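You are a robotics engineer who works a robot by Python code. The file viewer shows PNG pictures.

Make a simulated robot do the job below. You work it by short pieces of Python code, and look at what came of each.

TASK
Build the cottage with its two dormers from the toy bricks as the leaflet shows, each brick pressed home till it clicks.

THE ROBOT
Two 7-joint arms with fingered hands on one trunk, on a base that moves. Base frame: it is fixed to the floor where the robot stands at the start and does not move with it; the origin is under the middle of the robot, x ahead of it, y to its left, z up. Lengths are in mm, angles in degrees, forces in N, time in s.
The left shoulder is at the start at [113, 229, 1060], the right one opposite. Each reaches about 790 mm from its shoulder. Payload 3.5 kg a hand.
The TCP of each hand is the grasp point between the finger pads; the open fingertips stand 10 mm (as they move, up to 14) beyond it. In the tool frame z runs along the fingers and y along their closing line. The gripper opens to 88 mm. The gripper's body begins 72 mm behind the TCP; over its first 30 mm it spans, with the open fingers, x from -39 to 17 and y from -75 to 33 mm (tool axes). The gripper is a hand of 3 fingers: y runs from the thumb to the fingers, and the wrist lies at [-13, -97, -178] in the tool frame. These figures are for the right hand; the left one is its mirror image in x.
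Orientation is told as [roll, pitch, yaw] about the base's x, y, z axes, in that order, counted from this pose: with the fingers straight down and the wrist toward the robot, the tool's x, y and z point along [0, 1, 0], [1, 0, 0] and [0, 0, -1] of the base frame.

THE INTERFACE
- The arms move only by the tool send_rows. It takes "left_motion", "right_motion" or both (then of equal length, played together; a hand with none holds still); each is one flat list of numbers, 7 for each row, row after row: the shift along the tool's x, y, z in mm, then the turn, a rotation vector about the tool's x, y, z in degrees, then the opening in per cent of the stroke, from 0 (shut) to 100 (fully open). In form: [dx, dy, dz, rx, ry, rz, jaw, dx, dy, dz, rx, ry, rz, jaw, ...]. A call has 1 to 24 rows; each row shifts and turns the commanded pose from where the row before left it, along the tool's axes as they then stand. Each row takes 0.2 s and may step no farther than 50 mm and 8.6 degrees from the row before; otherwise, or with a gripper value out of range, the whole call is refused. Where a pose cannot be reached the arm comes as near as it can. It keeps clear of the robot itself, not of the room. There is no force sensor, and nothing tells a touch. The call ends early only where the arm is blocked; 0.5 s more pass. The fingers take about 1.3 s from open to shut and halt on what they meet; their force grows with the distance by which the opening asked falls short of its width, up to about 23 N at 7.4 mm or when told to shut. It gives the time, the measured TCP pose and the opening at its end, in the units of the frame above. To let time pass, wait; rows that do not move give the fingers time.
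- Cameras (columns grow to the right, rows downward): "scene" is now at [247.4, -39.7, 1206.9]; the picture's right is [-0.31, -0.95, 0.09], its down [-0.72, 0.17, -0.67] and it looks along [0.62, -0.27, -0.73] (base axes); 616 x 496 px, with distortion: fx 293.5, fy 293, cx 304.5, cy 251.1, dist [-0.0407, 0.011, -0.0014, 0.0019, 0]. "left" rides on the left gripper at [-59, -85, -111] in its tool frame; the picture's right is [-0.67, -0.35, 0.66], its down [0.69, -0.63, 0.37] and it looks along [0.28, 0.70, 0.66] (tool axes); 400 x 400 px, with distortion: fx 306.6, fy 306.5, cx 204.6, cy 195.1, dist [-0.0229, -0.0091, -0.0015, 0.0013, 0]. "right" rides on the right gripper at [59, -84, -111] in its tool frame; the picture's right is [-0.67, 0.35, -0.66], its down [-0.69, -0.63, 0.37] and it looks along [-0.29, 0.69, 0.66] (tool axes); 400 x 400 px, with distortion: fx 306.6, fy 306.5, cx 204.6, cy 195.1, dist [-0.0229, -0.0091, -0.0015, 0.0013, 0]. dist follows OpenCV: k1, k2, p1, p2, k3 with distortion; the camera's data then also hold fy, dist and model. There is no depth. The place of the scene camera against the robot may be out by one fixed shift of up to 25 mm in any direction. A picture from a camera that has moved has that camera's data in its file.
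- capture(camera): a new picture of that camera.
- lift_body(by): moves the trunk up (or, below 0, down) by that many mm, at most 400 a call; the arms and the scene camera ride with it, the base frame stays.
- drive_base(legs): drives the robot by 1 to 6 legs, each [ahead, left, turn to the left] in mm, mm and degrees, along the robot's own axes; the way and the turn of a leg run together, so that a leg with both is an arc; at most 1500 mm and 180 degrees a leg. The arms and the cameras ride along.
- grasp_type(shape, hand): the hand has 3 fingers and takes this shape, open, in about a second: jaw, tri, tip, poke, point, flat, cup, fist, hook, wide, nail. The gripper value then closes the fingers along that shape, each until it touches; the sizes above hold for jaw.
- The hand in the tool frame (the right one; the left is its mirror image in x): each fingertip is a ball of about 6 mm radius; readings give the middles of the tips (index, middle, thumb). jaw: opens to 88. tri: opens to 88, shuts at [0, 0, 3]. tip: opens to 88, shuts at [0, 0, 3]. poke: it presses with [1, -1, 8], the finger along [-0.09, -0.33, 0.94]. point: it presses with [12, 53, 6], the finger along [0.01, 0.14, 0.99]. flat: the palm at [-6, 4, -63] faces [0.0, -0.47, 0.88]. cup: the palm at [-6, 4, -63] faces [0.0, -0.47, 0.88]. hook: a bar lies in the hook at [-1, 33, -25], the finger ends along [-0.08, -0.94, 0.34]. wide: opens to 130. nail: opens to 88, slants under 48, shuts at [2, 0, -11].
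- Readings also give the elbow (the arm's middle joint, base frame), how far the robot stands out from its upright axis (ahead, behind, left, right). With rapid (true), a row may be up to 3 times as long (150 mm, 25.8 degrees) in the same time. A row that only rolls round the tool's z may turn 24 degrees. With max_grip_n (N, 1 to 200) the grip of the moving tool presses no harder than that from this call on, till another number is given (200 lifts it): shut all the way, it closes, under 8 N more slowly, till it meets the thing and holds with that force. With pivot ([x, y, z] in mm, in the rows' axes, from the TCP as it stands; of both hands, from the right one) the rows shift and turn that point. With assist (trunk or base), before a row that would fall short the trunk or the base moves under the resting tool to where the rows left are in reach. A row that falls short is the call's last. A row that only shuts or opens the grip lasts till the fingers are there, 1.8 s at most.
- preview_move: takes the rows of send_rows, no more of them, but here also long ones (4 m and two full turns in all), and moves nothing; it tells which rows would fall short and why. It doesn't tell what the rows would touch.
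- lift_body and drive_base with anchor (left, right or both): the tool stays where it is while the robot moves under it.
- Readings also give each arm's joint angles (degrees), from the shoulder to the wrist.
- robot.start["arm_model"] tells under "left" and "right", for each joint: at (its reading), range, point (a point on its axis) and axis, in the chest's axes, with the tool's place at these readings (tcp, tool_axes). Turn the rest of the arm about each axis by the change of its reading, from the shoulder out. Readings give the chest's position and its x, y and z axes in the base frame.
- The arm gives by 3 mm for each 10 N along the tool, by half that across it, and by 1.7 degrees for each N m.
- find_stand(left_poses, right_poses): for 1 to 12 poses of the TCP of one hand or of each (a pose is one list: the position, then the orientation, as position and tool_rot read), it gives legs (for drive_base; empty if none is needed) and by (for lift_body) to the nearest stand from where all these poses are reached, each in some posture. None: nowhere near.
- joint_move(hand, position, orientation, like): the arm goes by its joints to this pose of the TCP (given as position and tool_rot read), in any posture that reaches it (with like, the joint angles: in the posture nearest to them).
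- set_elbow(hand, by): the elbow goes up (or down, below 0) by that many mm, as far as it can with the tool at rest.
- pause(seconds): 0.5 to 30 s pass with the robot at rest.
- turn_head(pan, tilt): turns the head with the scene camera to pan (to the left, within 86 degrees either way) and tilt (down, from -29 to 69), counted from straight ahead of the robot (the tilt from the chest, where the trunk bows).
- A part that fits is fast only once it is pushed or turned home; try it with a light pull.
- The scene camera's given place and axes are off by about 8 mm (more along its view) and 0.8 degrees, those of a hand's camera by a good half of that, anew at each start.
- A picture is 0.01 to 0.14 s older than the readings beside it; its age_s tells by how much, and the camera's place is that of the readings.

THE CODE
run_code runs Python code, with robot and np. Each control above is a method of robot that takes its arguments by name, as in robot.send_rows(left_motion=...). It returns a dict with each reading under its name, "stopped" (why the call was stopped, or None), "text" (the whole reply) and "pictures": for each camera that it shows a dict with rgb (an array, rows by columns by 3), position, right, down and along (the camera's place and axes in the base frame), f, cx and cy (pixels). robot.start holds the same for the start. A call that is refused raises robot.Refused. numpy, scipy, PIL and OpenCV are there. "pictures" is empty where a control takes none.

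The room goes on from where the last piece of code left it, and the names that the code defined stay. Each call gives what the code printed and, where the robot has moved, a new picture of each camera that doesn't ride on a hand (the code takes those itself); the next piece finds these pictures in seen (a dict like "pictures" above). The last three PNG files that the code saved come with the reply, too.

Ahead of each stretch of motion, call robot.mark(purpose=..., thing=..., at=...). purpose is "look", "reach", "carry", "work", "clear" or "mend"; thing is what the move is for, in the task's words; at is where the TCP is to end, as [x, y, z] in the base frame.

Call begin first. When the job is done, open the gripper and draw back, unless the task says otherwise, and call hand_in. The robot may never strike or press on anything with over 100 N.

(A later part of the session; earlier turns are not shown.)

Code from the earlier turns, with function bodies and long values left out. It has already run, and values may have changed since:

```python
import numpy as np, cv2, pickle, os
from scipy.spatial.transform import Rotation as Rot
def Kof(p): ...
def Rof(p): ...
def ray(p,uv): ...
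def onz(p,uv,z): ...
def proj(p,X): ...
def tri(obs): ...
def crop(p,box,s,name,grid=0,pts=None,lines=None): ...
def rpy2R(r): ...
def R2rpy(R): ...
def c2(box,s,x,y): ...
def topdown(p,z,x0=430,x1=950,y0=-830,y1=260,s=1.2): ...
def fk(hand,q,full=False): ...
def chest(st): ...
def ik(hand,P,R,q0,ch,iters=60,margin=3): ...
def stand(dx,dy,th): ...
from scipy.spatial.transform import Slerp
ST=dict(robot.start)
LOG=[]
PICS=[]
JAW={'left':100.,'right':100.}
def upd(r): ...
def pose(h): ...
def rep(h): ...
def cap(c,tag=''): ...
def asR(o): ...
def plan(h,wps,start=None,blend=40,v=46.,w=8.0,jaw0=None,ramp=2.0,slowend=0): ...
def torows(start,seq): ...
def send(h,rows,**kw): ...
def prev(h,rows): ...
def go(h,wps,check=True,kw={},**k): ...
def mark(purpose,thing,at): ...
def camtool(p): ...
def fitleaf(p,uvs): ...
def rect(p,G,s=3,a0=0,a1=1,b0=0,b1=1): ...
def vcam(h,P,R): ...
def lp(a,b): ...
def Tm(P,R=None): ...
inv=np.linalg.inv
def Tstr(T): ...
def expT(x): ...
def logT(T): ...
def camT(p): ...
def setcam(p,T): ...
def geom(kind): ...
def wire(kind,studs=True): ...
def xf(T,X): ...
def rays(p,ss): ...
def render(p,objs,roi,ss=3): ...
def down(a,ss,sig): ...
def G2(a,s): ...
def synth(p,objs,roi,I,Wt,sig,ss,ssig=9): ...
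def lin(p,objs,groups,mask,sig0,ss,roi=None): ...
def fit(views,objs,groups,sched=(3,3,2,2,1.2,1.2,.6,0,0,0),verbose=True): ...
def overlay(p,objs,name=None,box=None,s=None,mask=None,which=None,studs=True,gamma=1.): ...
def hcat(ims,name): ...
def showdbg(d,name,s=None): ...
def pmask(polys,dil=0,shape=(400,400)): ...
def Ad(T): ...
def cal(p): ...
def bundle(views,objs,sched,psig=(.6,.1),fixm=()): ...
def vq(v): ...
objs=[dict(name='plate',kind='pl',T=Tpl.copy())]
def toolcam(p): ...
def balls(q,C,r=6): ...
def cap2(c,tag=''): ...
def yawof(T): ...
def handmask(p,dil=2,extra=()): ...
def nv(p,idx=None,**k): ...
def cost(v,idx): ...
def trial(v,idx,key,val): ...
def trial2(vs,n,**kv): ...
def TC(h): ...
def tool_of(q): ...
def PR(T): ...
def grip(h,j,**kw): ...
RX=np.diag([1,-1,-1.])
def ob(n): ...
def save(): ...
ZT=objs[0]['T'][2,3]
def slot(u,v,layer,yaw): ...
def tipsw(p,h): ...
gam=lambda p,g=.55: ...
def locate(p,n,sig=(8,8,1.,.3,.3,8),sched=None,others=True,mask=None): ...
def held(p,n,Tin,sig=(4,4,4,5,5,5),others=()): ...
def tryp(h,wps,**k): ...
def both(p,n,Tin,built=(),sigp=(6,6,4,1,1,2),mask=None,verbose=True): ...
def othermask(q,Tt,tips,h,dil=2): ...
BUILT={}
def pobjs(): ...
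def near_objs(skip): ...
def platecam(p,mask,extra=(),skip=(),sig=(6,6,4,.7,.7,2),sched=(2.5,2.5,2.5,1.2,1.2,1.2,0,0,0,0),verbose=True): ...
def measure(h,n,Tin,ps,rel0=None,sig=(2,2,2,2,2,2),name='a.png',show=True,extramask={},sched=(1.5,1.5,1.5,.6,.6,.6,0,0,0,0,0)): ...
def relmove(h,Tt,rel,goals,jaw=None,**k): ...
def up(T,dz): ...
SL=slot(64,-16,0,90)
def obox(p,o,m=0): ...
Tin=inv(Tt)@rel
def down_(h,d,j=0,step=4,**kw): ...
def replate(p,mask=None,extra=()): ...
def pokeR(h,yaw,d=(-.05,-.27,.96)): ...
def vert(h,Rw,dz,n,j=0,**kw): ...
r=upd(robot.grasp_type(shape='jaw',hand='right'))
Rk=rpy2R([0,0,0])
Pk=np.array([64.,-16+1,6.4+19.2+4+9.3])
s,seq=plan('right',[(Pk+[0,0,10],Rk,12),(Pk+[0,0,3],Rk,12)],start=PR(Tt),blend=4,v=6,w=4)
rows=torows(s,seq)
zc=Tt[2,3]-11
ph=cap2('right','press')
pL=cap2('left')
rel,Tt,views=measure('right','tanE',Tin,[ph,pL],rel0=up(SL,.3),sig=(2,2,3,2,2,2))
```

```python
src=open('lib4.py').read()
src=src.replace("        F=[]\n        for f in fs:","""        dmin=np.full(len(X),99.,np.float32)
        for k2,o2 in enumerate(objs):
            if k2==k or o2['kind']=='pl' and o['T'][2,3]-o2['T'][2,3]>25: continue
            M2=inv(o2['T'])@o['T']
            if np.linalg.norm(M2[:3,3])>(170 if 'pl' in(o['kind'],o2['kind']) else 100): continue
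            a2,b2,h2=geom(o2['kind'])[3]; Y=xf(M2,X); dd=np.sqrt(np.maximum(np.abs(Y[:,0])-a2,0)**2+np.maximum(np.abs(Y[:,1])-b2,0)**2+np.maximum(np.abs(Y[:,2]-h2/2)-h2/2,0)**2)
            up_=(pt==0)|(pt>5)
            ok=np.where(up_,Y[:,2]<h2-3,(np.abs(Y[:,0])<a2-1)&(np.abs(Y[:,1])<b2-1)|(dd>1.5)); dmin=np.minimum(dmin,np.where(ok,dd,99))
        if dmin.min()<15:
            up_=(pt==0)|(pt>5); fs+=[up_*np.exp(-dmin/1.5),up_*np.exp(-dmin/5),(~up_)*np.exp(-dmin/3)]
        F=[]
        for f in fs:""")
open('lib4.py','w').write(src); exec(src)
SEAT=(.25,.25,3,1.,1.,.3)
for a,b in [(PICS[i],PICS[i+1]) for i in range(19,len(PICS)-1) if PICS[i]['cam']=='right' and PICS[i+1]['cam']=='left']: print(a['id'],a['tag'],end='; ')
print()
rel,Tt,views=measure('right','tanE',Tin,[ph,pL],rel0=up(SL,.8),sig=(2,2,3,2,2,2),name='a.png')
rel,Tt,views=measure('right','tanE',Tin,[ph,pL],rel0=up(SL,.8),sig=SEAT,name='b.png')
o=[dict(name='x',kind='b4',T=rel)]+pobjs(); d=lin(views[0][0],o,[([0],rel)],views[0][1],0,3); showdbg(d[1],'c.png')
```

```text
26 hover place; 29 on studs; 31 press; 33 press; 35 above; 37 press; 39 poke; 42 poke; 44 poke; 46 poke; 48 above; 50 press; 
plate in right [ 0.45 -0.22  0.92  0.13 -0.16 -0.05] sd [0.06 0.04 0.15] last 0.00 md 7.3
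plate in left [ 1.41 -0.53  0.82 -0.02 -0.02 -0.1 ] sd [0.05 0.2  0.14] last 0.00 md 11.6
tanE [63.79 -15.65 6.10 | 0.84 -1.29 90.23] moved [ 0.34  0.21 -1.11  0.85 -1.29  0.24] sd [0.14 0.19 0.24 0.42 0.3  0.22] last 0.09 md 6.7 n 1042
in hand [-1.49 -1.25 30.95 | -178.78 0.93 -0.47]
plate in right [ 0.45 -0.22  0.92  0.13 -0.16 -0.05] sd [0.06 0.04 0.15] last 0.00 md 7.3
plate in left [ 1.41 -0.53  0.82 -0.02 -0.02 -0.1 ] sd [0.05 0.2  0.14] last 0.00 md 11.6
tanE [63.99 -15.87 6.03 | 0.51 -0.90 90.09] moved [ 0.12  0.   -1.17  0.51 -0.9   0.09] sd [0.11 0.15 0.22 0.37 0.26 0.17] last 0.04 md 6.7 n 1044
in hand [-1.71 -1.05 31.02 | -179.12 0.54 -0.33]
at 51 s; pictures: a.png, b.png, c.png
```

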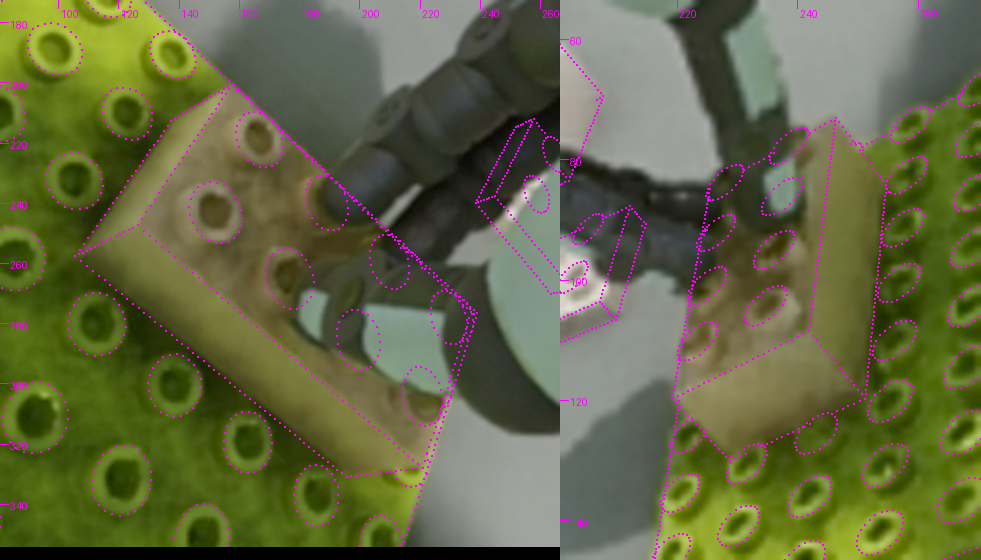

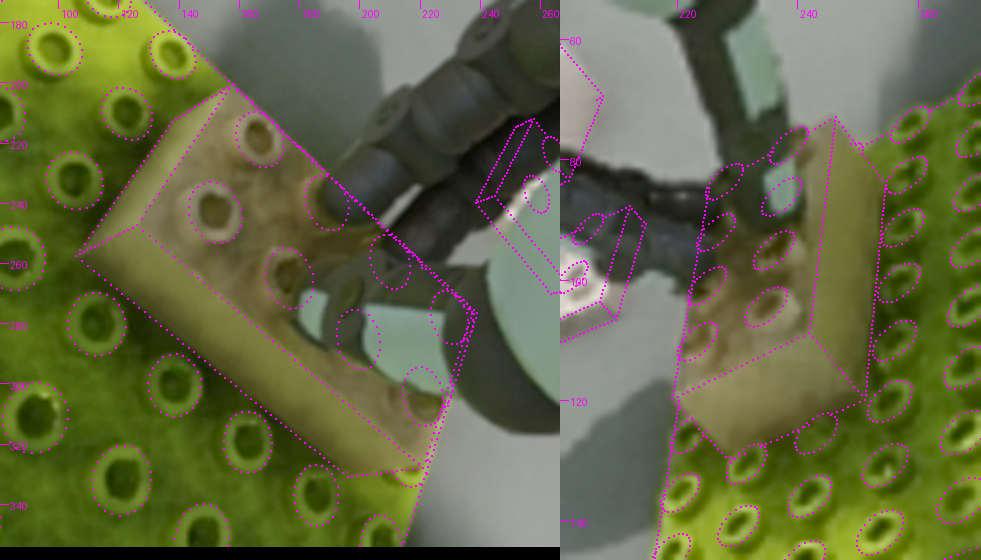

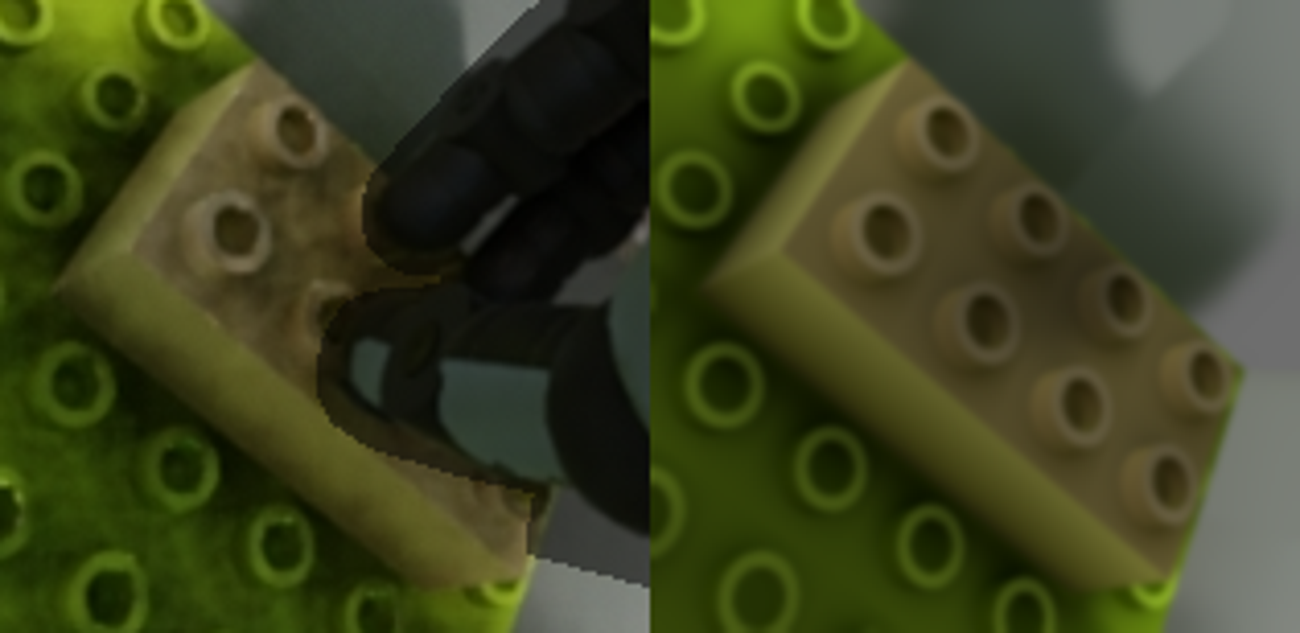

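```python
Tnow=objs[0]['T'].copy()
for i,Tp in [(31,Tm([697.84,-4.33,ZT],12.18)),(33,Tm([697.84,-4.33,ZT],12.18)),(35,Tm([697.84,-4.33,ZT],12.18)),(39,Tm([681.74,-4.15,ZT],14.37)),(44,Tnow),(48,Tnow)]:
    objs[0]['T']=Tp; print(i,PICS[i]['tag']); measure('right','tanE',Tin,[PICS[i],PICS[i+1]],rel0=up(SL,.8),sig=SEAT,show=False)
objs[0]['T']=Tnow
```

```text
31 press
plate in right [-0.28 -0.32  0.96  0.16 -0.08  0.07] sd [0.05 0.03 0.11] last 0.00 md 7.2
plate in left [ 3.13  0.79 -0.68  0.02 -0.02  0.16] sd [0.07 0.21 0.15] last 0.05 md 11.6
tanE [64.02 -16.05 8.79 | -0.82 -0.38 90.18] moved [-0.05 -0.02  1.59 -0.81 -0.38  0.18] sd [0.11 0.17 0.21 0.37 0.26 0.18] last 0.00 md 6.7 n 730
in hand [-0.62 -1.16 14.03 | 179.54 0.87 1.01]
33 press
plate in right [ 0.47 -0.82  0.07 -0.02 -0.2   0.14] sd [0.04 0.03 0.1 ] last 0.00 md 6.8
plate in left [ 3.49  0.59 -0.71 -0.01 -0.02  0.18] sd [0.07 0.2  0.15] last 0.05 md 11.4
tanE [63.99 -16.05 8.39 | 0.61 -0.93 90.10] moved [-0.05  0.01  1.19  0.61 -0.93  0.1 ] sd [0.11 0.17 0.2  0.35 0.27 0.19] last 0.00 md 5.4 n 590
in hand [0.35 -1.06 8.83 | -178.89 1.43 1.06]
35 above
plate in right [-0.91 -1.11  1.2   0.27  0.02  0.09] sd [0.05 0.05 0.15] last 0.00 md 7.4
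plate in left [ 2.3   0.75 -0.68 -0.01 -0.01  0.14] sd [0.06 0.21 0.15] last 0.03 md 12.4
tanE [63.96 -15.93 8.22 | 0.07 -0.77 90.06] moved [ 0.08  0.04  1.02  0.07 -0.77  0.06] sd [0.11 0.13 0.18 0.36 0.23 0.17] last 0.02 md 6.9 n 1315
in hand [-0.09 -0.71 34.79 | -179.49 1.47 1.08]
39 poke
plate in right [ 0.01  0.    1.09  0.32  0.01 -0.01] sd [0.06 0.06 0.23] last 0.00 md 7.5
plate in left [ 1.88  0.58 -0.56 -0.04 -0.03 -0.13] sd [0.05 0.19 0.14] last 0.01 md 10.7
tanE [64.02 -15.93 6.89 | -0.16 -0.41 89.98] moved [ 0.07 -0.02 -0.31 -0.16 -0.41 -0.02] sd [0.1  0.11 0.14 0.27 0.2  0.13] last 0.00 md 6.9 n 1625
in hand [6.10 -15.00 47.86 | -179.65 1.15 -0.85]
44 poke
plate in right [ 0.01 -0.    0.38  0.13 -0.26  0.01] sd [0.08 0.04 0.13] last 0.00 md 7.7
plate in left [ 1.72  0.79 -0.57  0.11 -0.01 -0.17] sd [0.06 0.2  0.15] last 0.01 md 12.3
tanE [64.02 -15.91 6.64 | 0.09 -0.71 90.03] moved [ 0.08 -0.02 -0.56  0.09 -0.71  0.03] sd [0.11 0.17 0.16 0.33 0.23 0.21] last 0.03 md 12.2 n 1471
in hand [4.83 0.56 43.44 | -164.46 -2.05 -0.41]
48 above
plate in right [-0.43  0.19  0.74  0.24 -0.01 -0.1 ] sd [0.06 0.05 0.16] last 0.00 md 7.7
plate in left [ 1.76  0.68 -0.59 -0.03  0.01 -0.15] sd [0.05 0.2  0.15] last 0.01 md 11.3
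tanE [63.98 -15.84 6.37 | 0.49 -1.27 90.09] moved [ 0.16  0.02 -0.83  0.5  -1.27  0.1 ] sd [0.11 0.14 0.22 0.36 0.26 0.16] last 0.00 md 6.8 n 1170
in hand [-1.59 -1.24 35.58 | -179.42 1.07 -0.35]
at 51 s; pictures: none, as the robot has not moved
```

```python
lib9 = r'''
def nearyaw(a,ref,period): return a+period*np.round((ref-a)/period)
def smartgo(h,start,first,last,ztravel,**k):
    """first: waypoints leaving, last: waypoints arriving; finds a mid waypoint that is in reach"""
    A=np.array(first[-1][0],float); B=np.array(last[0][0],float); RA=asR(first[-1][1]) if first[-1][1] is not None else start[1]; RB=asR(last[0][1])
    sl=Slerp([0,1],Rot.from_matrix([RA,RB])); jw=last[0][2]; cands=[[]]
    for f in (.5,.35,.65):
        M=A+(B-A)*f; M[2]=max(M[2],ztravel)
        for dx in (0,40,80,-40,120):
            for fr in (f,f-.25,f+.25): cands.append([(M+[dx,0,0],sl(fr).as_matrix(),jw)])
    for mid in cands:
        wps=first+mid+last; s,seq=plan(h,wps,start=start,**k); sub=seq if len(seq)<=24 else [seq[i] for i in np.unique(np.linspace(0,len(seq)-1,24).round().astype(int))]
        t=prev(h,torows(s,sub))
        if t.startswith('every row'):
            if mid: print('via',mid[0][0])
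            return go(h,wps,check=False,start=start,**k)
    print(t); raise RuntimeError('no path')
def topz():
    return max([ZT+24]+[ZT+T[2,3]+24 for T in BUILT.values()])
def grasp_pose(Tb,Tin): return Tb@inv(Tin)
def GT(x,y,z,yaw,tilt=0):
    """brick pose in the tool frame: brick x axis at angle yaw from tool x"""
    return Tm([x,y,z],Rot.from_euler('x',tilt,degrees=True).as_matrix()@Rot.from_euler('z',yaw,degrees=True).as_matrix()@RX)
def best_sym(n,Tin,yawref):
    o=ob(n); per={'b4':180,'b2':90,'wp':90}.get(o['kind'],360); c=[o['T']@Tm([0,0,0],a) for a in range(0,360,per)]
    o['T']=min(c,key=lambda T:abs((R2rpy((T@inv(Tin))[:3,:3])[2]-yawref+180)%360-180)); return o['T']
def approach(h,n,Tin,yawref,jaw,thing,start,hov=30,lift=None,**k):
    Tb=best_sym(n,Tin,yawref); P,R=PR(Tb@inv(Tin)); mark('reach',thing,P); print('grasp',P,R2rpy(R))
    zt=topz()+26; P0,R0_=start; near=np.linalg.norm((P0-objs[0]['T'][:3,3])[:2])<150
    first=[(np.array([P0[0],P0[1],max(P0[2]+22,zt) if near else P0[2]+5]) if lift is None else P0+[0,0,lift],None,None)]
    smartgo(h,start,first,[(P+[0,0,hov+32],R,jaw),(P+[0,0,hov],R,jaw)],zt,blend=k.pop('blend',45),**k)
    p=cap2(h,'hover '+n); q,o=locate(p,n); ob(n)['T']=o[0]['T']; overlay(q,o,'a.png',which=[0],s=3,gamma=.7); print('in tool',Tstr(inv(tool_of(q))@o[0]['T'])); return tool_of(q)
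def take(h,n,Tin,Tt,jaw,force=5,name='a.png'):
    Tb=ob(n)['T']; Tb=Tm(Tb[:3,3],yawof(Tb)); P,R=PR(Tb@inv(Tin))
    s,seq=plan(h,[(P,R,jaw)],start=PR(Tt),v=14,ramp=1.2); r=send(h,torows(s,seq)+[[0,0,0,0,0,0,0]],max_grip_n=force); rep(h)
    p=cap2(h,'grip '+n); q,o=locate(p,n,sig=(5,5,3,3,3,5)); Tn=inv(tool_of(q))@o[0]['T']; print('in hand',Tstr(Tn)); overlay(q,o,name,which=[0],s=3,gamma=.7); return tool_of(q),Tn
def carry(h,n,Tin,Tt,SL,thing,hov=11,zt=None,via=None,**k):
    Tg=objs[0]['T']@SL@inv(Tin); P,R=PR(Tg); mark('carry',thing,P); print('goal',P,R2rpy(R)); zt=zt or max(topz()+Tin[2,3]+22,P[2]+hov+22)
    P0,R0_=PR(Tt); first=[(P0+[0,0,10],None,None),(P0+[0,0,max(50,min(80,zt-P0[2]))],None,None)]+(via or [])
    smartgo(h,(P0-[0,0,2.5],R0_),first,[(np.array([P[0],P[1],zt]),R,None),(P+[0,0,hov],R,None)],zt,blend=k.pop('blend',35),ramp=2.5,slowend=.5,**k)
def look(h,n,Tin,other=None,**k):
    ps=[cap2(h,n)]+[cap2(c,n) for c in (other if other is not None else ['left' if h=='right' else 'right'])]
    rel,Tt,views=measure(h,n,Tin,ps,**k); print('tool',Tstr(Tt)); return rel,Tt,views
def world(h,Tt,give=0):
    P,R=PR(objs[0]['T']@Tt); return P-[0,0,give],R
def setplate(view):
    q=view[0]; T=camT(cal(PICS[q['id']]))@inv(camT(q)); objs[0]['T']=Tm([T[0,3],T[1,3],ZT],yawof(T)); print('plate',Tstr(T))
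    for k,Tk in BUILT.items(): ob(k)['T']=objs[0]['T']@Tk
def done(n,SL,view):
    BUILT[n]=SL.copy(); setplate(view); save(); pickle.dump(BUILT,open('built.pkl','wb'))
'''
open('lib9.py','w').write(lib9); exec(lib9)
done('tanE',SL,views[0])
SIDE=GT(-1.2,-.5,12,0)
Tt=approach('right','redA',SIDE,20,56,'red brick',world('right',Tt,6))
```

```text
plate [686.27 -3.41 832.76 | 0.13 -0.16 14.60]
grasp [ 722.05 -372.82  843.85] [ 0.    0.   23.15]
11 rows; err [ 0.25 -0.68  0.95]
right t 54.2 P [722.3, -373.5, 874.8] rot [-0.1, -0.1, 23.2] w 47.7 tips [[4.9, 30.5, 2.9], [-9.3, 29.8, 2.8], [-1.5, -31.4, 2.9]] q [57.4, 89.2, -34.9, 123.6, 94.2, -69.2, 51.0] stopped None
redA [721.66 -374.40 830.86 | -0.24 0.02 113.07] moved [-0.1   0.48 -0.99 -0.24  0.02 -0.08] sd [0.13 0.2  0.29 0.22 0.22 0.22] last 0.00 md 5.8 n 7130
in tool [-1.68 1.15 43.09 | 179.67 0.06 0.21]
at 54 s; pictures: scene, a.png
```

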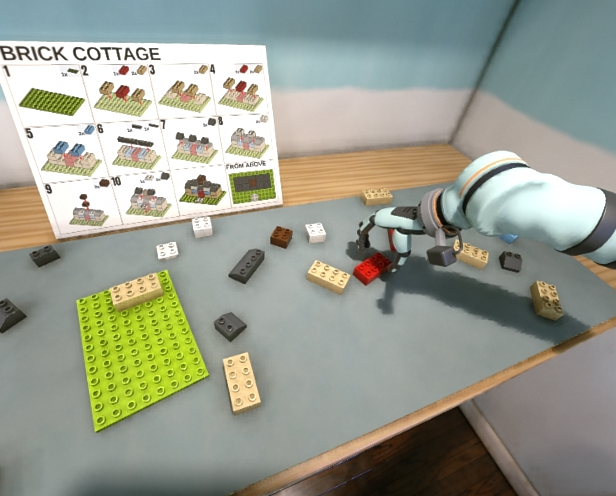

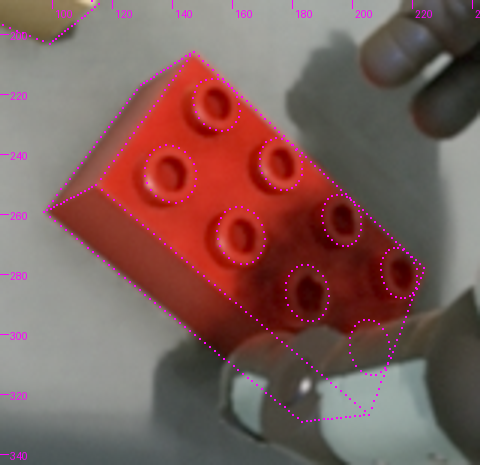

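```python
Tt,Tin=take('right','redA',SIDE,Tt,50)
```

```text
right t 56.7 P [725.5, -373.8, 847.2] rot [-0.2, -0.2, 23.2] w 16.7 tips [[5.6, 15.9, 5.2], [-9.3, 16.3, 5.1], [0.0, -20.5, 3.0]] q [54.2, 87.0, -36.1, 122.8, 88.6, -66.4, 50.6] stopped None
redA [722.33 -375.41 832.09 | -0.35 0.18 112.12] moved [-1.19 -0.25  1.24 -0.12  0.16 -0.95] sd [0.12 0.22 0.31 0.29 0.3  0.22] last 0.00 md 5.1 n 5740
in hand [-0.13 -2.12 15.41 | 179.65 0.01 1.13]
at 57 s; pictures: scene, a.png
```

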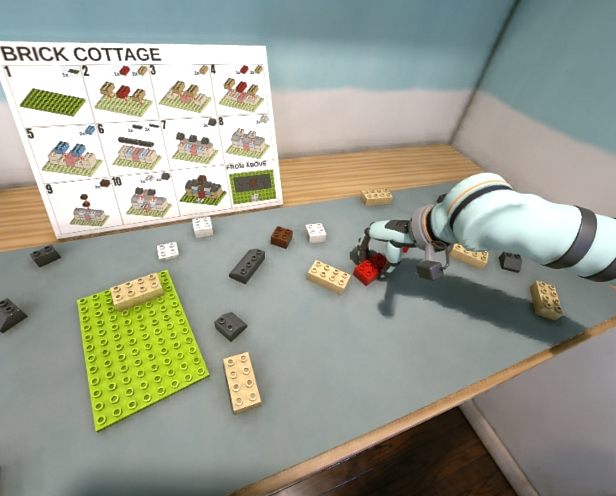

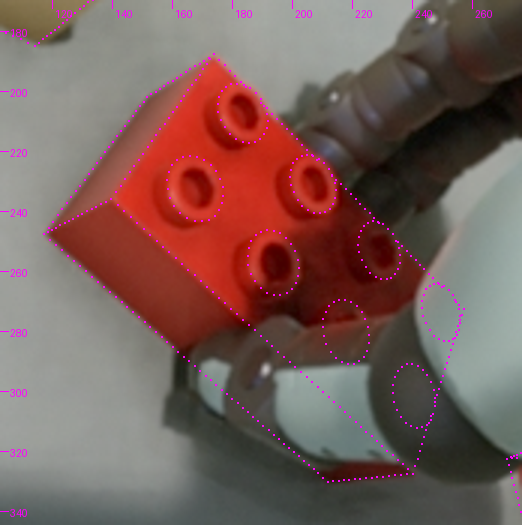

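```python
SL=slot(0,-16,0,90)
carry('right','redA',Tin,Tt,SL,'red brick',hov=9)
rel,Tt,views=look('right','redA',Tin,sig=(3,3,3,3,3,3))
```

```text
goal [692.39 -18.16 853.64] [-0.01  0.35 15.73]
13 rows; err [1.31 0.26 2.96]
right t 60.4 P [693.7, -17.9, 865.6] rot [0.5, 0.2, 15.6] w 16.8 tips [[5.0, 11.8, 4.1], [-9.2, 13.0, 4.5], [-0.9, -19.8, 2.6]] q [99.1, 26.6, -68.0, 107.2, 85.8, -111.0, 118.8] stopped None
plate in right [-0.12 -1.15  1.24  0.1  -0.21 -0.04] sd [0.05 0.03 0.08] last 0.00 md 8.5
plate in left [ 2.24 -0.07  0.08  0.04 -0.11  0.  ] sd [0.07 0.2  0.14] last 0.01 md 11.9
redA [-1.14 -16.30 18.30 | 0.78 -1.09 91.74] moved [-0.32  1.9   1.31  0.74 -0.81  1.8 ] sd [0.12 0.15 0.15 0.37 0.21 0.19] last 0.00 md 5.2 n 1218
in hand [-0.45 -4.05 14.10 | -179.62 0.81 -0.68]
tool [3.01 -15.84 32.37 | -179.60 -0.27 91.07]
at 60 s; pictures: scene, a.png
```

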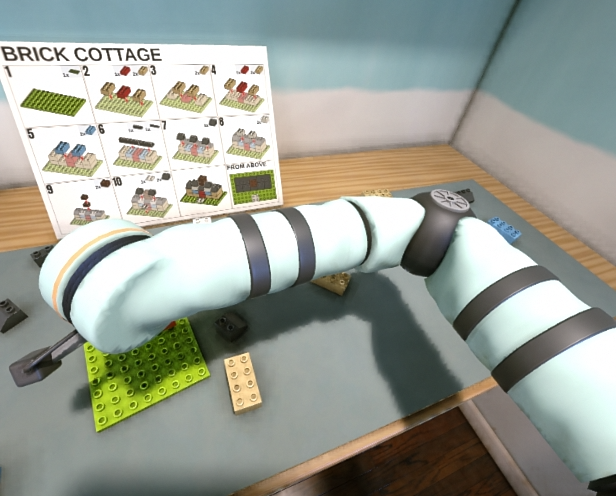

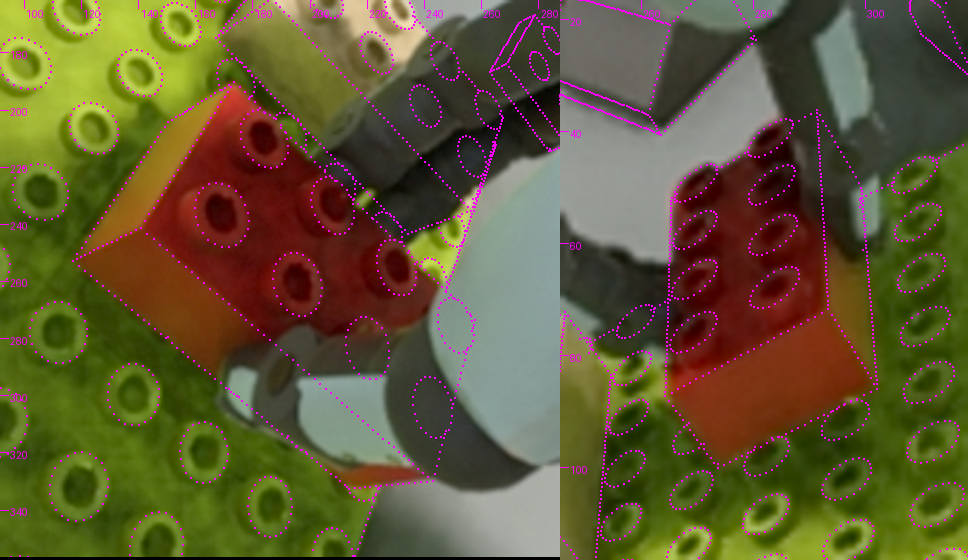

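```python
def seat(h,n,rel,Tt,SL,push=.3,hz=6,**k):
    Tin=inv(Tt)@rel
    relmove(h,Tt,rel,[up(SL,min(hz,(rel[2,3]-SL[2,3])-.5)),up(SL,push)],v=3,w=1.5,blend=.5,ramp=1)
    return look(h,n,Tin,**k)
rel,Tt,views=seat('right','redA',rel,Tt,SL)
```

```text
right t 61.8 P [696.0, -17.1, 855.8] rot [-0.8, -0.7, 13.8] w 18.1 tips [[5.2, 14.2, 4.0], [-9.2, 15.6, 3.3], [0.2, -20.3, 3.4]] q [99.0, 25.5, -69.9, 106.3, 84.4, -112.1, 121.4] stopped None
plate in right [ 0.5  -0.5   0.95  0.07 -0.09  0.15] sd [0.05 0.02 0.06] last 0.00 md 7.2
plate in left [ 3.4  -0.35  0.07  0.05 -0.13  0.17] sd [0.07 0.21 0.15] last 0.01 md 12.4
redA [0.27 -16.15 8.91 | -0.11 -0.56 90.12] moved [ 0.61 -0.21  1.36 -0.08 -0.6   0.33] sd [0.14 0.19 0.16 0.41 0.24 0.22] last 0.01 md 4.9 n 1175
in hand [0.13 -3.85 12.72 | -179.71 1.41 -1.00]
tool [4.04 -16.16 21.66 | 179.59 0.85 89.11]
at 62 s; pictures: scene, a.png
```

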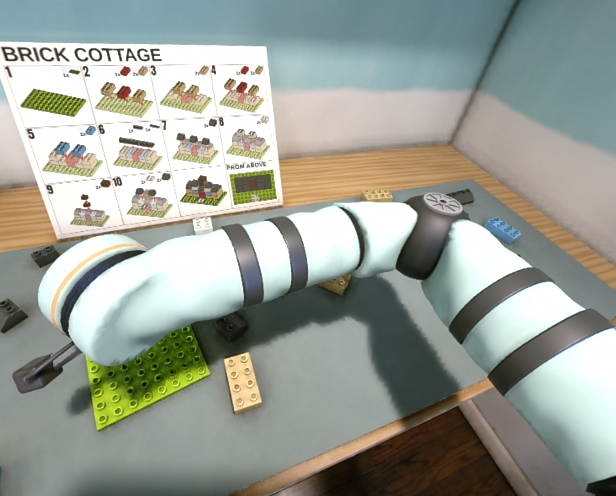

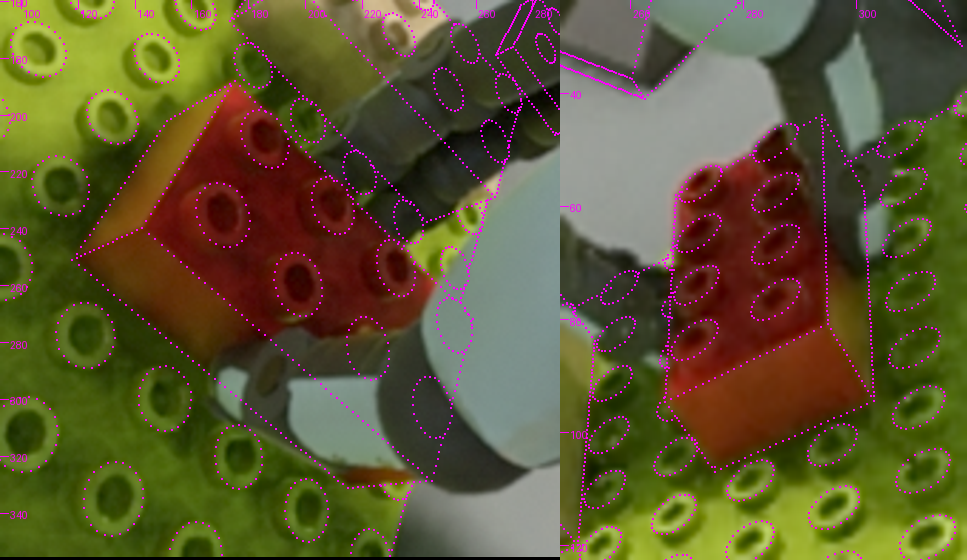

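```python
lib10 = r'''
def rowsP(Tt,poses):
    """poses: [(T,jaw)] in the plate frame, one row each"""
    return torows(PR(Tt),[PR(T)+(j,) for T,j in poses])
def lerpT(A,B,f): return Tm(A[:3,3]+(B[:3,3]-A[:3,3])*f,Slerp([0,1],Rot.from_matrix([A[:3,:3],B[:3,:3]]))(f).as_matrix())
def level(Tt,SL,per=90):
    y=nearyaw(yawof(SL),R2rpy(Tt[:3,:3])[2],per); return rpy2R([0,0,y])
def release_press(h,n,rel,Tt,SL,jopen,thing,give=7.5,jp=7,off=(0,0),top=19.2,pre=1.,R=None,show=True):
    sx=1 if h=='right' else -1; R=level(Tt,SL) if R is None else R; C=xf(SL,[off[0],off[1],top+4+7.5])+R@[.8*sx,.8,0]
    A=Tt.copy(); A[2,3]-=pre; ctr=(inv(Tt)@rel)[1,3]
    B=Tm(Tt[:3,3]+Tt[:3,:3]@[0,np.clip(ctr+.7,-4,4),0]+[0,0,1.],Tt[:3,:3]); U=Tm(C+[0,0,8.5],R); V=Tm([B[0,3],B[1,3],U[2,3]-3],R)
    mark('work',thing,xf(objs[0]['T'],C))
    poses=[(A,jopen),(B,jopen),(lerpT(B,V,.3),jopen),(lerpT(B,V,.7),jopen),(V,jopen),(lerpT(V,U,.6),jp),(U,jp),(up(U,-1),jp)]
    if jopen>60: poses[-1:]=[(U,jp),(U,jp),(up(U,-1),jp)]
    poses+=[(Tm(C+[0,0,z],R),jp) for z in (4.5,1.5,-1.5,-give*.6,-give*.87,-give)]
    send(h,rowsP(A,poses)); rep(h)
    rel,Tt,views=look(h,n,None if False else inv(Tt)@rel,rel0=up(SL,.8),sig=SEAT,show=show); gv=Tt[2,3]-(C[2]-give)
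    print('height above home %.2f, give %.1f'%(rel[2,3]-SL[2,3],gv)); return rel,Tt,views,gv
'''
open('lib10.py','w').write(lib10); exec(lib10)
setplate(views[0])
rel,Tt,views,gv=release_press('right','redA',rel,Tt,SL,48,'red brick')
```

```text
plate [686.88 -3.77 832.80 | 0.07 -0.09 14.74]
right t 65.6 P [690.5, -18.2, 867.9] rot [-0.2, -0.4, 15.0] w 8.0 tips [[5.6, 5.2, 1.0], [-9.2, 4.3, 1.8], [0.2, -5.0, 1.0]] q [99.8, 26.0, -68.9, 107.1, 85.8, -111.8, 120.5] stopped None
plate in right [-0.03  1.07 -0.06  0.13 -0.13  0.09] sd [0.05 0.03 0.07] last 0.00 md 7.4
plate in left [ 3.93  2.07  0.45  0.03 -0.04  0.24] sd [0.08 0.21 0.15] last 0.03 md 12.3
redA [0.20 -16.00 7.37 | 1.99 -0.31 90.14] moved [ 0.   -0.2   0.17  1.99 -0.31  0.14] sd [0.12 0.15 0.22 0.38 0.28 0.18] last 0.01 md 5.0 n 1151
in hand [-2.13 2.04 26.29 | -177.70 0.58 0.05]
tool [-1.99 -13.75 33.64 | 179.69 0.26 90.18]
height above home 0.97, give 4.0
at 66 s; pictures: scene, a.png
```

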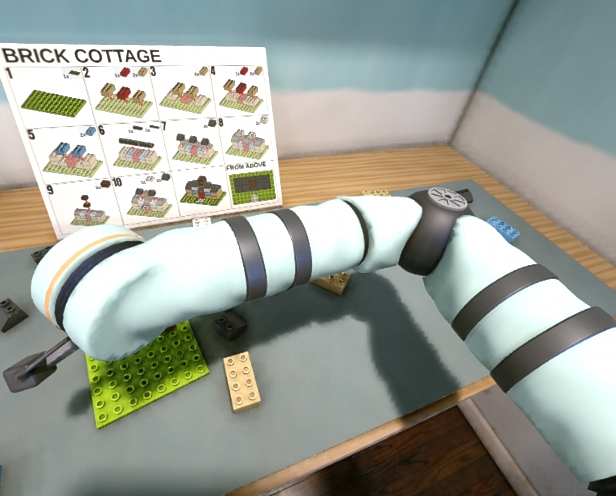

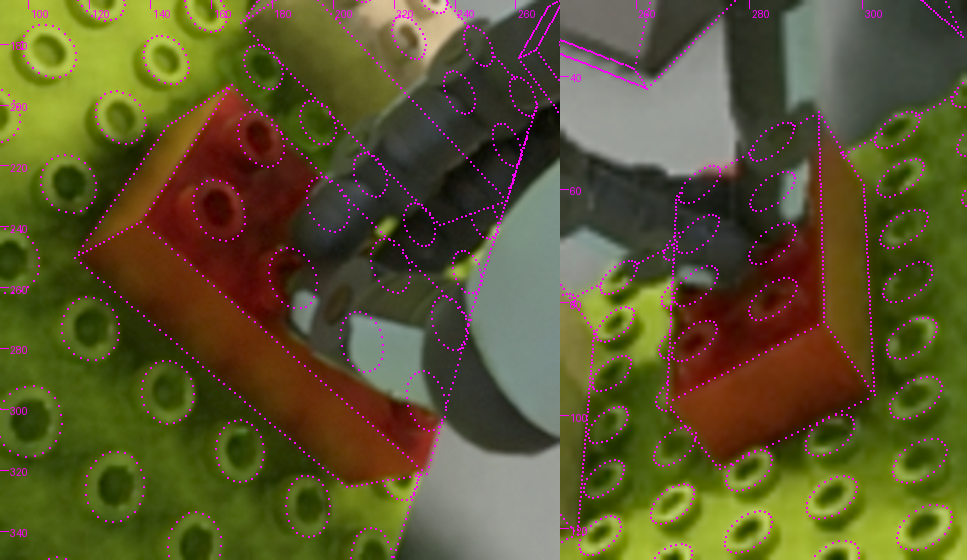

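```python
def more(h,n,rel,Tt,SL,gv,d,shift=(0,0),show=True):
    zc=Tt[2,3]-gv-d; v=Tt[:3,:3].T@np.array([shift[0],shift[1],-d]); k=max(2,int(np.ceil(d/2)))
    send(h,[list(v/k)+[0,0,0,JAW[h]]]*k); rep(h)
    rel,Tt,views=look(h,n,inv(Tt)@rel,rel0=up(SL,.8),sig=SEAT,show=show); gv=Tt[2,3]-zc
    print('height above home %.2f, give %.1f'%(rel[2,3]-SL[2,3],gv)); return rel,Tt,views,gv
rel,Tt,views,gv=more('right','redA',rel,Tt,SL,gv,3.5,(1,0))
```

```text
right t 66.2 P [690.9, -18.6, 866.0] rot [-0.2, -0.4, 15.1] w 8.1 tips [[5.7, 4.7, 1.1], [-9.2, 4.3, 0.3], [0.2, -5.0, 1.0]] q [99.6, 26.1, -68.9, 107.0, 85.5, -111.5, 120.1] stopped None
plate in right [ 1.19  0.3   1.37  0.21 -0.17  0.12] sd [0.05 0.03 0.07] last 0.00 md 7.9
plate in left [ 3.83  2.09  0.63  0.02 -0.03  0.22] sd [0.08 0.21 0.15] last 0.03 md 12.1
redA [0.19 -15.99 6.67 | 1.16 -0.48 90.10] moved [ 0.01 -0.19 -0.53  1.16 -0.48  0.1 ] sd [0.12 0.15 0.23 0.37 0.28 0.18] last 0.00 md 5.2 n 1125
in hand [-1.79 1.54 26.19 | -178.55 0.73 0.19]
tool [-1.49 -14.10 32.85 | 179.71 0.25 90.28]
height above home 0.27, give 6.7
at 66 s; pictures: scene, a.png
```

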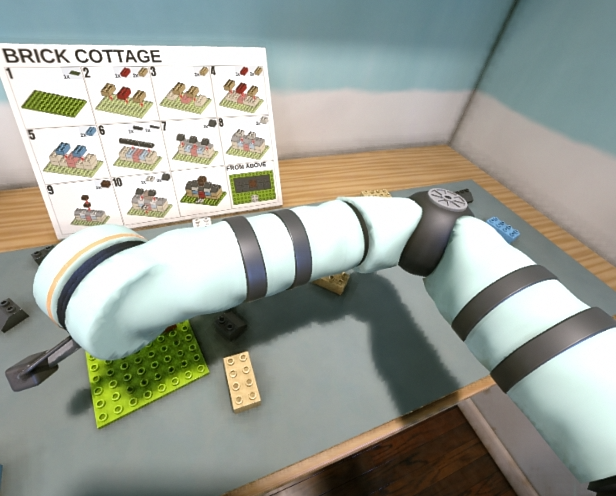

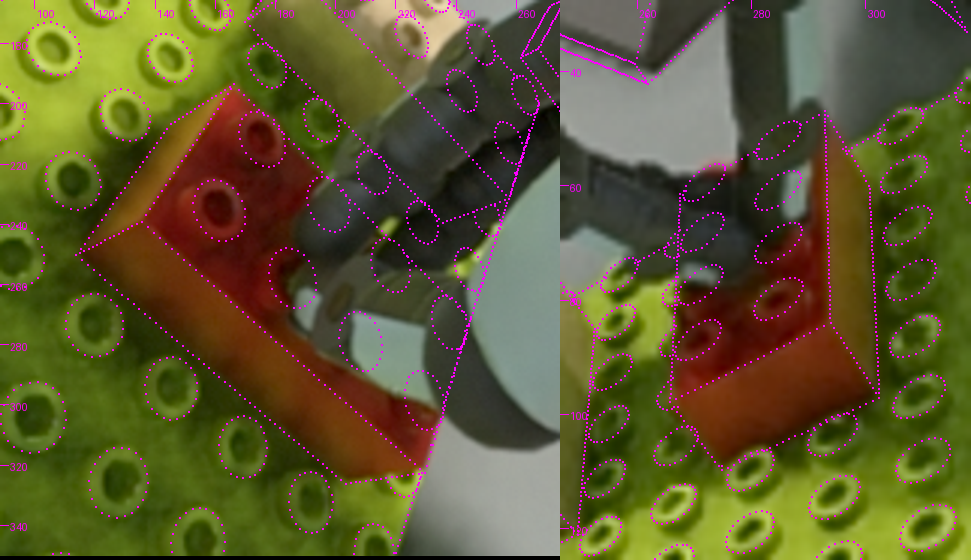

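```python
rel,Tt,views,gv=more('right','redA',rel,Tt,SL,gv,3,(.5,0))
```

```text
right t 66.7 P [693.5, -17.2, 865.5] rot [0.0, -0.6, 15.1] w 8.9 tips [[4.7, 2.5, 1.0], [-9.2, 4.3, 0.3], [-0.4, -5.4, 0.2]] q [99.4, 26.0, -68.8, 106.6, 84.9, -111.1, 119.6] stopped None
plate in right [ 0.63  0.1   0.95  0.17 -0.17  0.04] sd [0.05 0.03 0.07] last 0.00 md 8.1
plate in left [ 3.87  2.01  0.55  0.05 -0.05  0.25] sd [0.07 0.21 0.15] last 0.05 md 12.6
redA [0.15 -15.93 6.35 | 0.20 -0.51 90.16] moved [ 0.07 -0.15 -0.85  0.2  -0.51  0.16] sd [0.12 0.14 0.2  0.35 0.25 0.17] last 0.00 md 5.3 n 1181
in hand [-1.57 -0.58 25.76 | -179.37 0.64 0.10]
tool [0.53 -14.30 32.11 | 179.57 0.14 90.26]
height above home -0.05, give 9.0
at 67 s; pictures: scene, a.png
```

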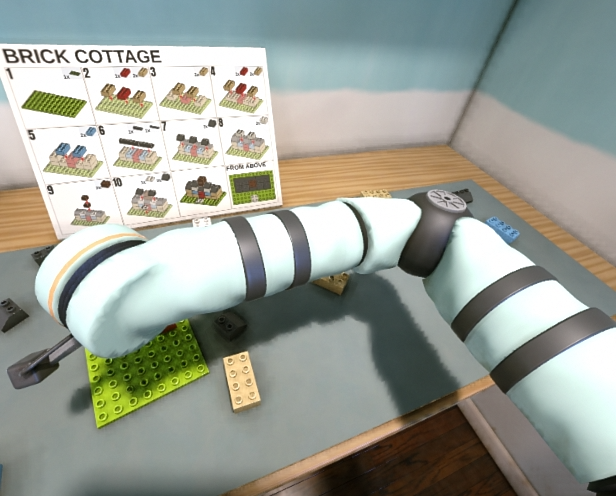

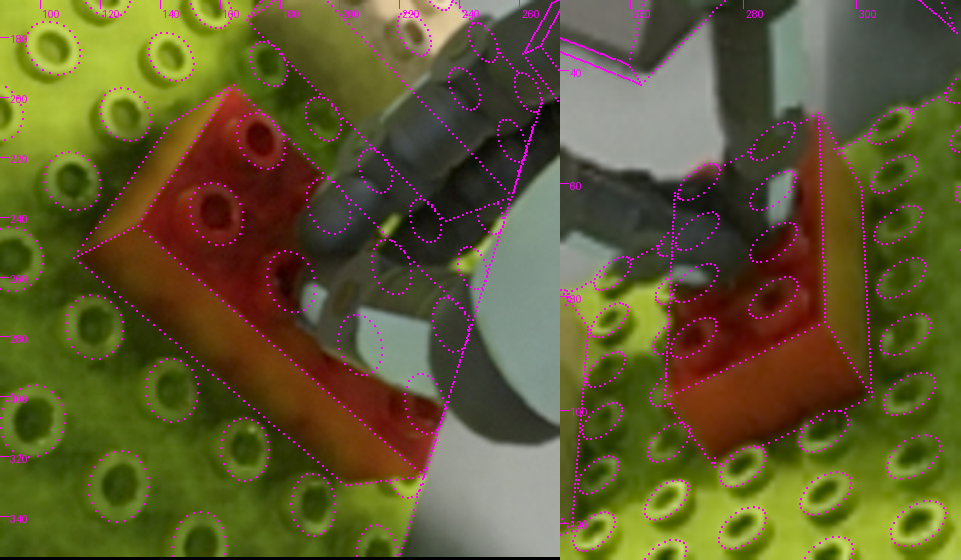

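```python
done('redA',SL,views[0])
END=GT(-1.2,-.5,12,90)
Tt=approach('right','tanA',END,0,92,'tan brick',world('right',Tt,gv),lift=42)
```

```text
plate [687.46 -3.52 832.79 | 0.17 -0.18 14.78]
grasp [ 589.77 -125.    843.85] [0.  0.  3.1]
7 rows; err [ 2.13  1.8  17.75]
right t 68.5 P [591.9, -123.2, 891.6] rot [0.6, 0.9, 2.8] w 60.8 tips [[5.8, 29.7, 6.1], [-8.7, 35.0, 4.2], [-1.1, -19.9, 2.3]] q [110.9, 42.6, -75.6, 138.4, 107.4, -122.6, 158.7] stopped None
tanA [591.91 -122.59 831.23 | -0.09 0.15 8.83] moved [ 2.91  3.34 -0.62 -0.09  0.15  5.73] sd [0.36 0.31 0.69 0.29 0.29 0.46] last 0.17 md 7.2 n 7716
in tool [-0.24 1.07 60.24 | 179.06 0.77 84.05]
at 69 s; pictures: scene, a.png
```

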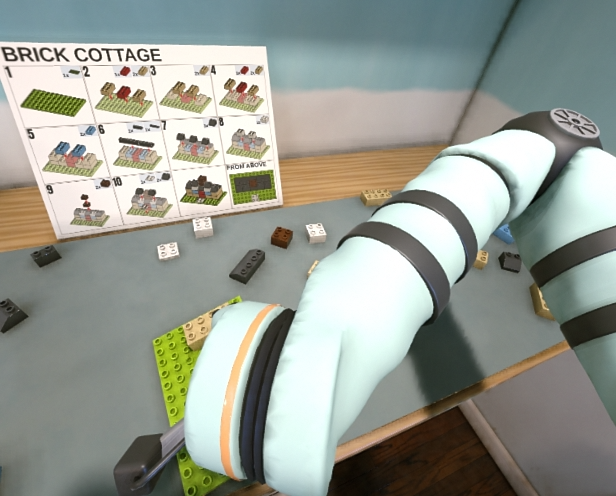

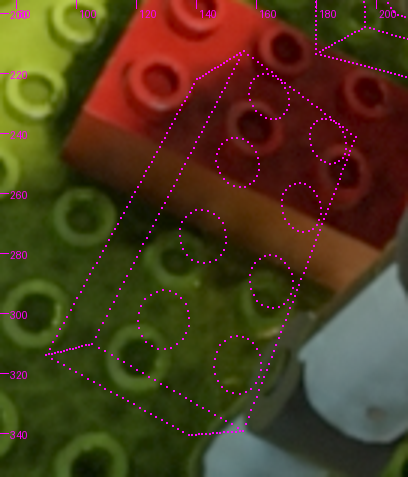

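```python
print(LOG[-1][2]['text']); print(np.array(LOG[-1][1]))
pr=cap2('right','mishap'); pL=cap2('left','mishap'); pS=cap2('scene','mishap')
crop(gam(pr,.6),(0,0,400,400),2.5,'a.png',grid=50,lines=balls(toolcam(pr),pr['st']['right_fingertips'])); crop(gam(pL,.7),(150,0,400,200),4,'b.png',grid=50); crop(gam(pS,.7),(100,250,340,496),4,'c.png',grid=50)
```

```text
clock: 68.5
left_position: [625.6, 213.5, 942.5]
left_tool_rot: [-5.2, -5.1, -42.9]
left_gripper_width: 87.6
left_shape: jaw
left_fingertips: [[-4.9, 48.6, 1.9], [8.8, 49.8, 2.2], [0.0, -50.0, 1.0]]
left_joint angles: [78.9, 123.8, -64.6, 127.6, 147.9, -47.6, -17.5]
left_elbow: [293.7, 404.8, 1161.3]
right_position: [591.9, -123.2, 891.6]
right_tool_rot: [0.6, 0.9, 2.8]
right_gripper_width: 60.8
right_shape: jaw
right_fingertips: [[5.8, 29.7, 6.1], [-8.7, 35.0, 4.2], [-1.1, -19.9, 2.3]]
right_joint angles: [110.9, 42.6, -75.6, 138.4, 107.4, -122.6, 158.7]
right_elbow: [611.6, -405.8, 1103.0]
right joints allow a turn about the tool's z of: [10.0, -170.0]
trunk travel left (down, up): [-125.0, 330.0]
robot x, y, heading: [203.1, -107.3, -0.1]
stands out: [479.0, 262.0, 587.0, 363.0]
chest position: [259.2, -105.5, 1038.4]
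chest axes: [[0.9598, -0.0004, -0.2808], [0.0, 1.0, -0.0012], [0.2808, 0.0012, 0.9598]]
head pan, tilt: [-18.6, 31.8]
[[ -0.02   0.08 -10.12   0.     0.     0.     7.  ]
 [ -5.24  -8.22 -26.6    0.     0.     0.     7.  ]
 [-20.59 -33.39  -8.48   0.15   0.03   3.96  35.17]
 [-23.49 -32.87  -2.56   0.12   0.02   3.25  58.34]
 [-25.32 -31.5   -0.41   0.14   0.03   3.73  84.86]
 [-12.38 -13.51  18.68   0.04   0.01   1.    92.  ]
 [ -0.     0.    10.12   0.     0.     0.    92.  ]]
at 70 s; pictures: a.png, b.png, c.png
```

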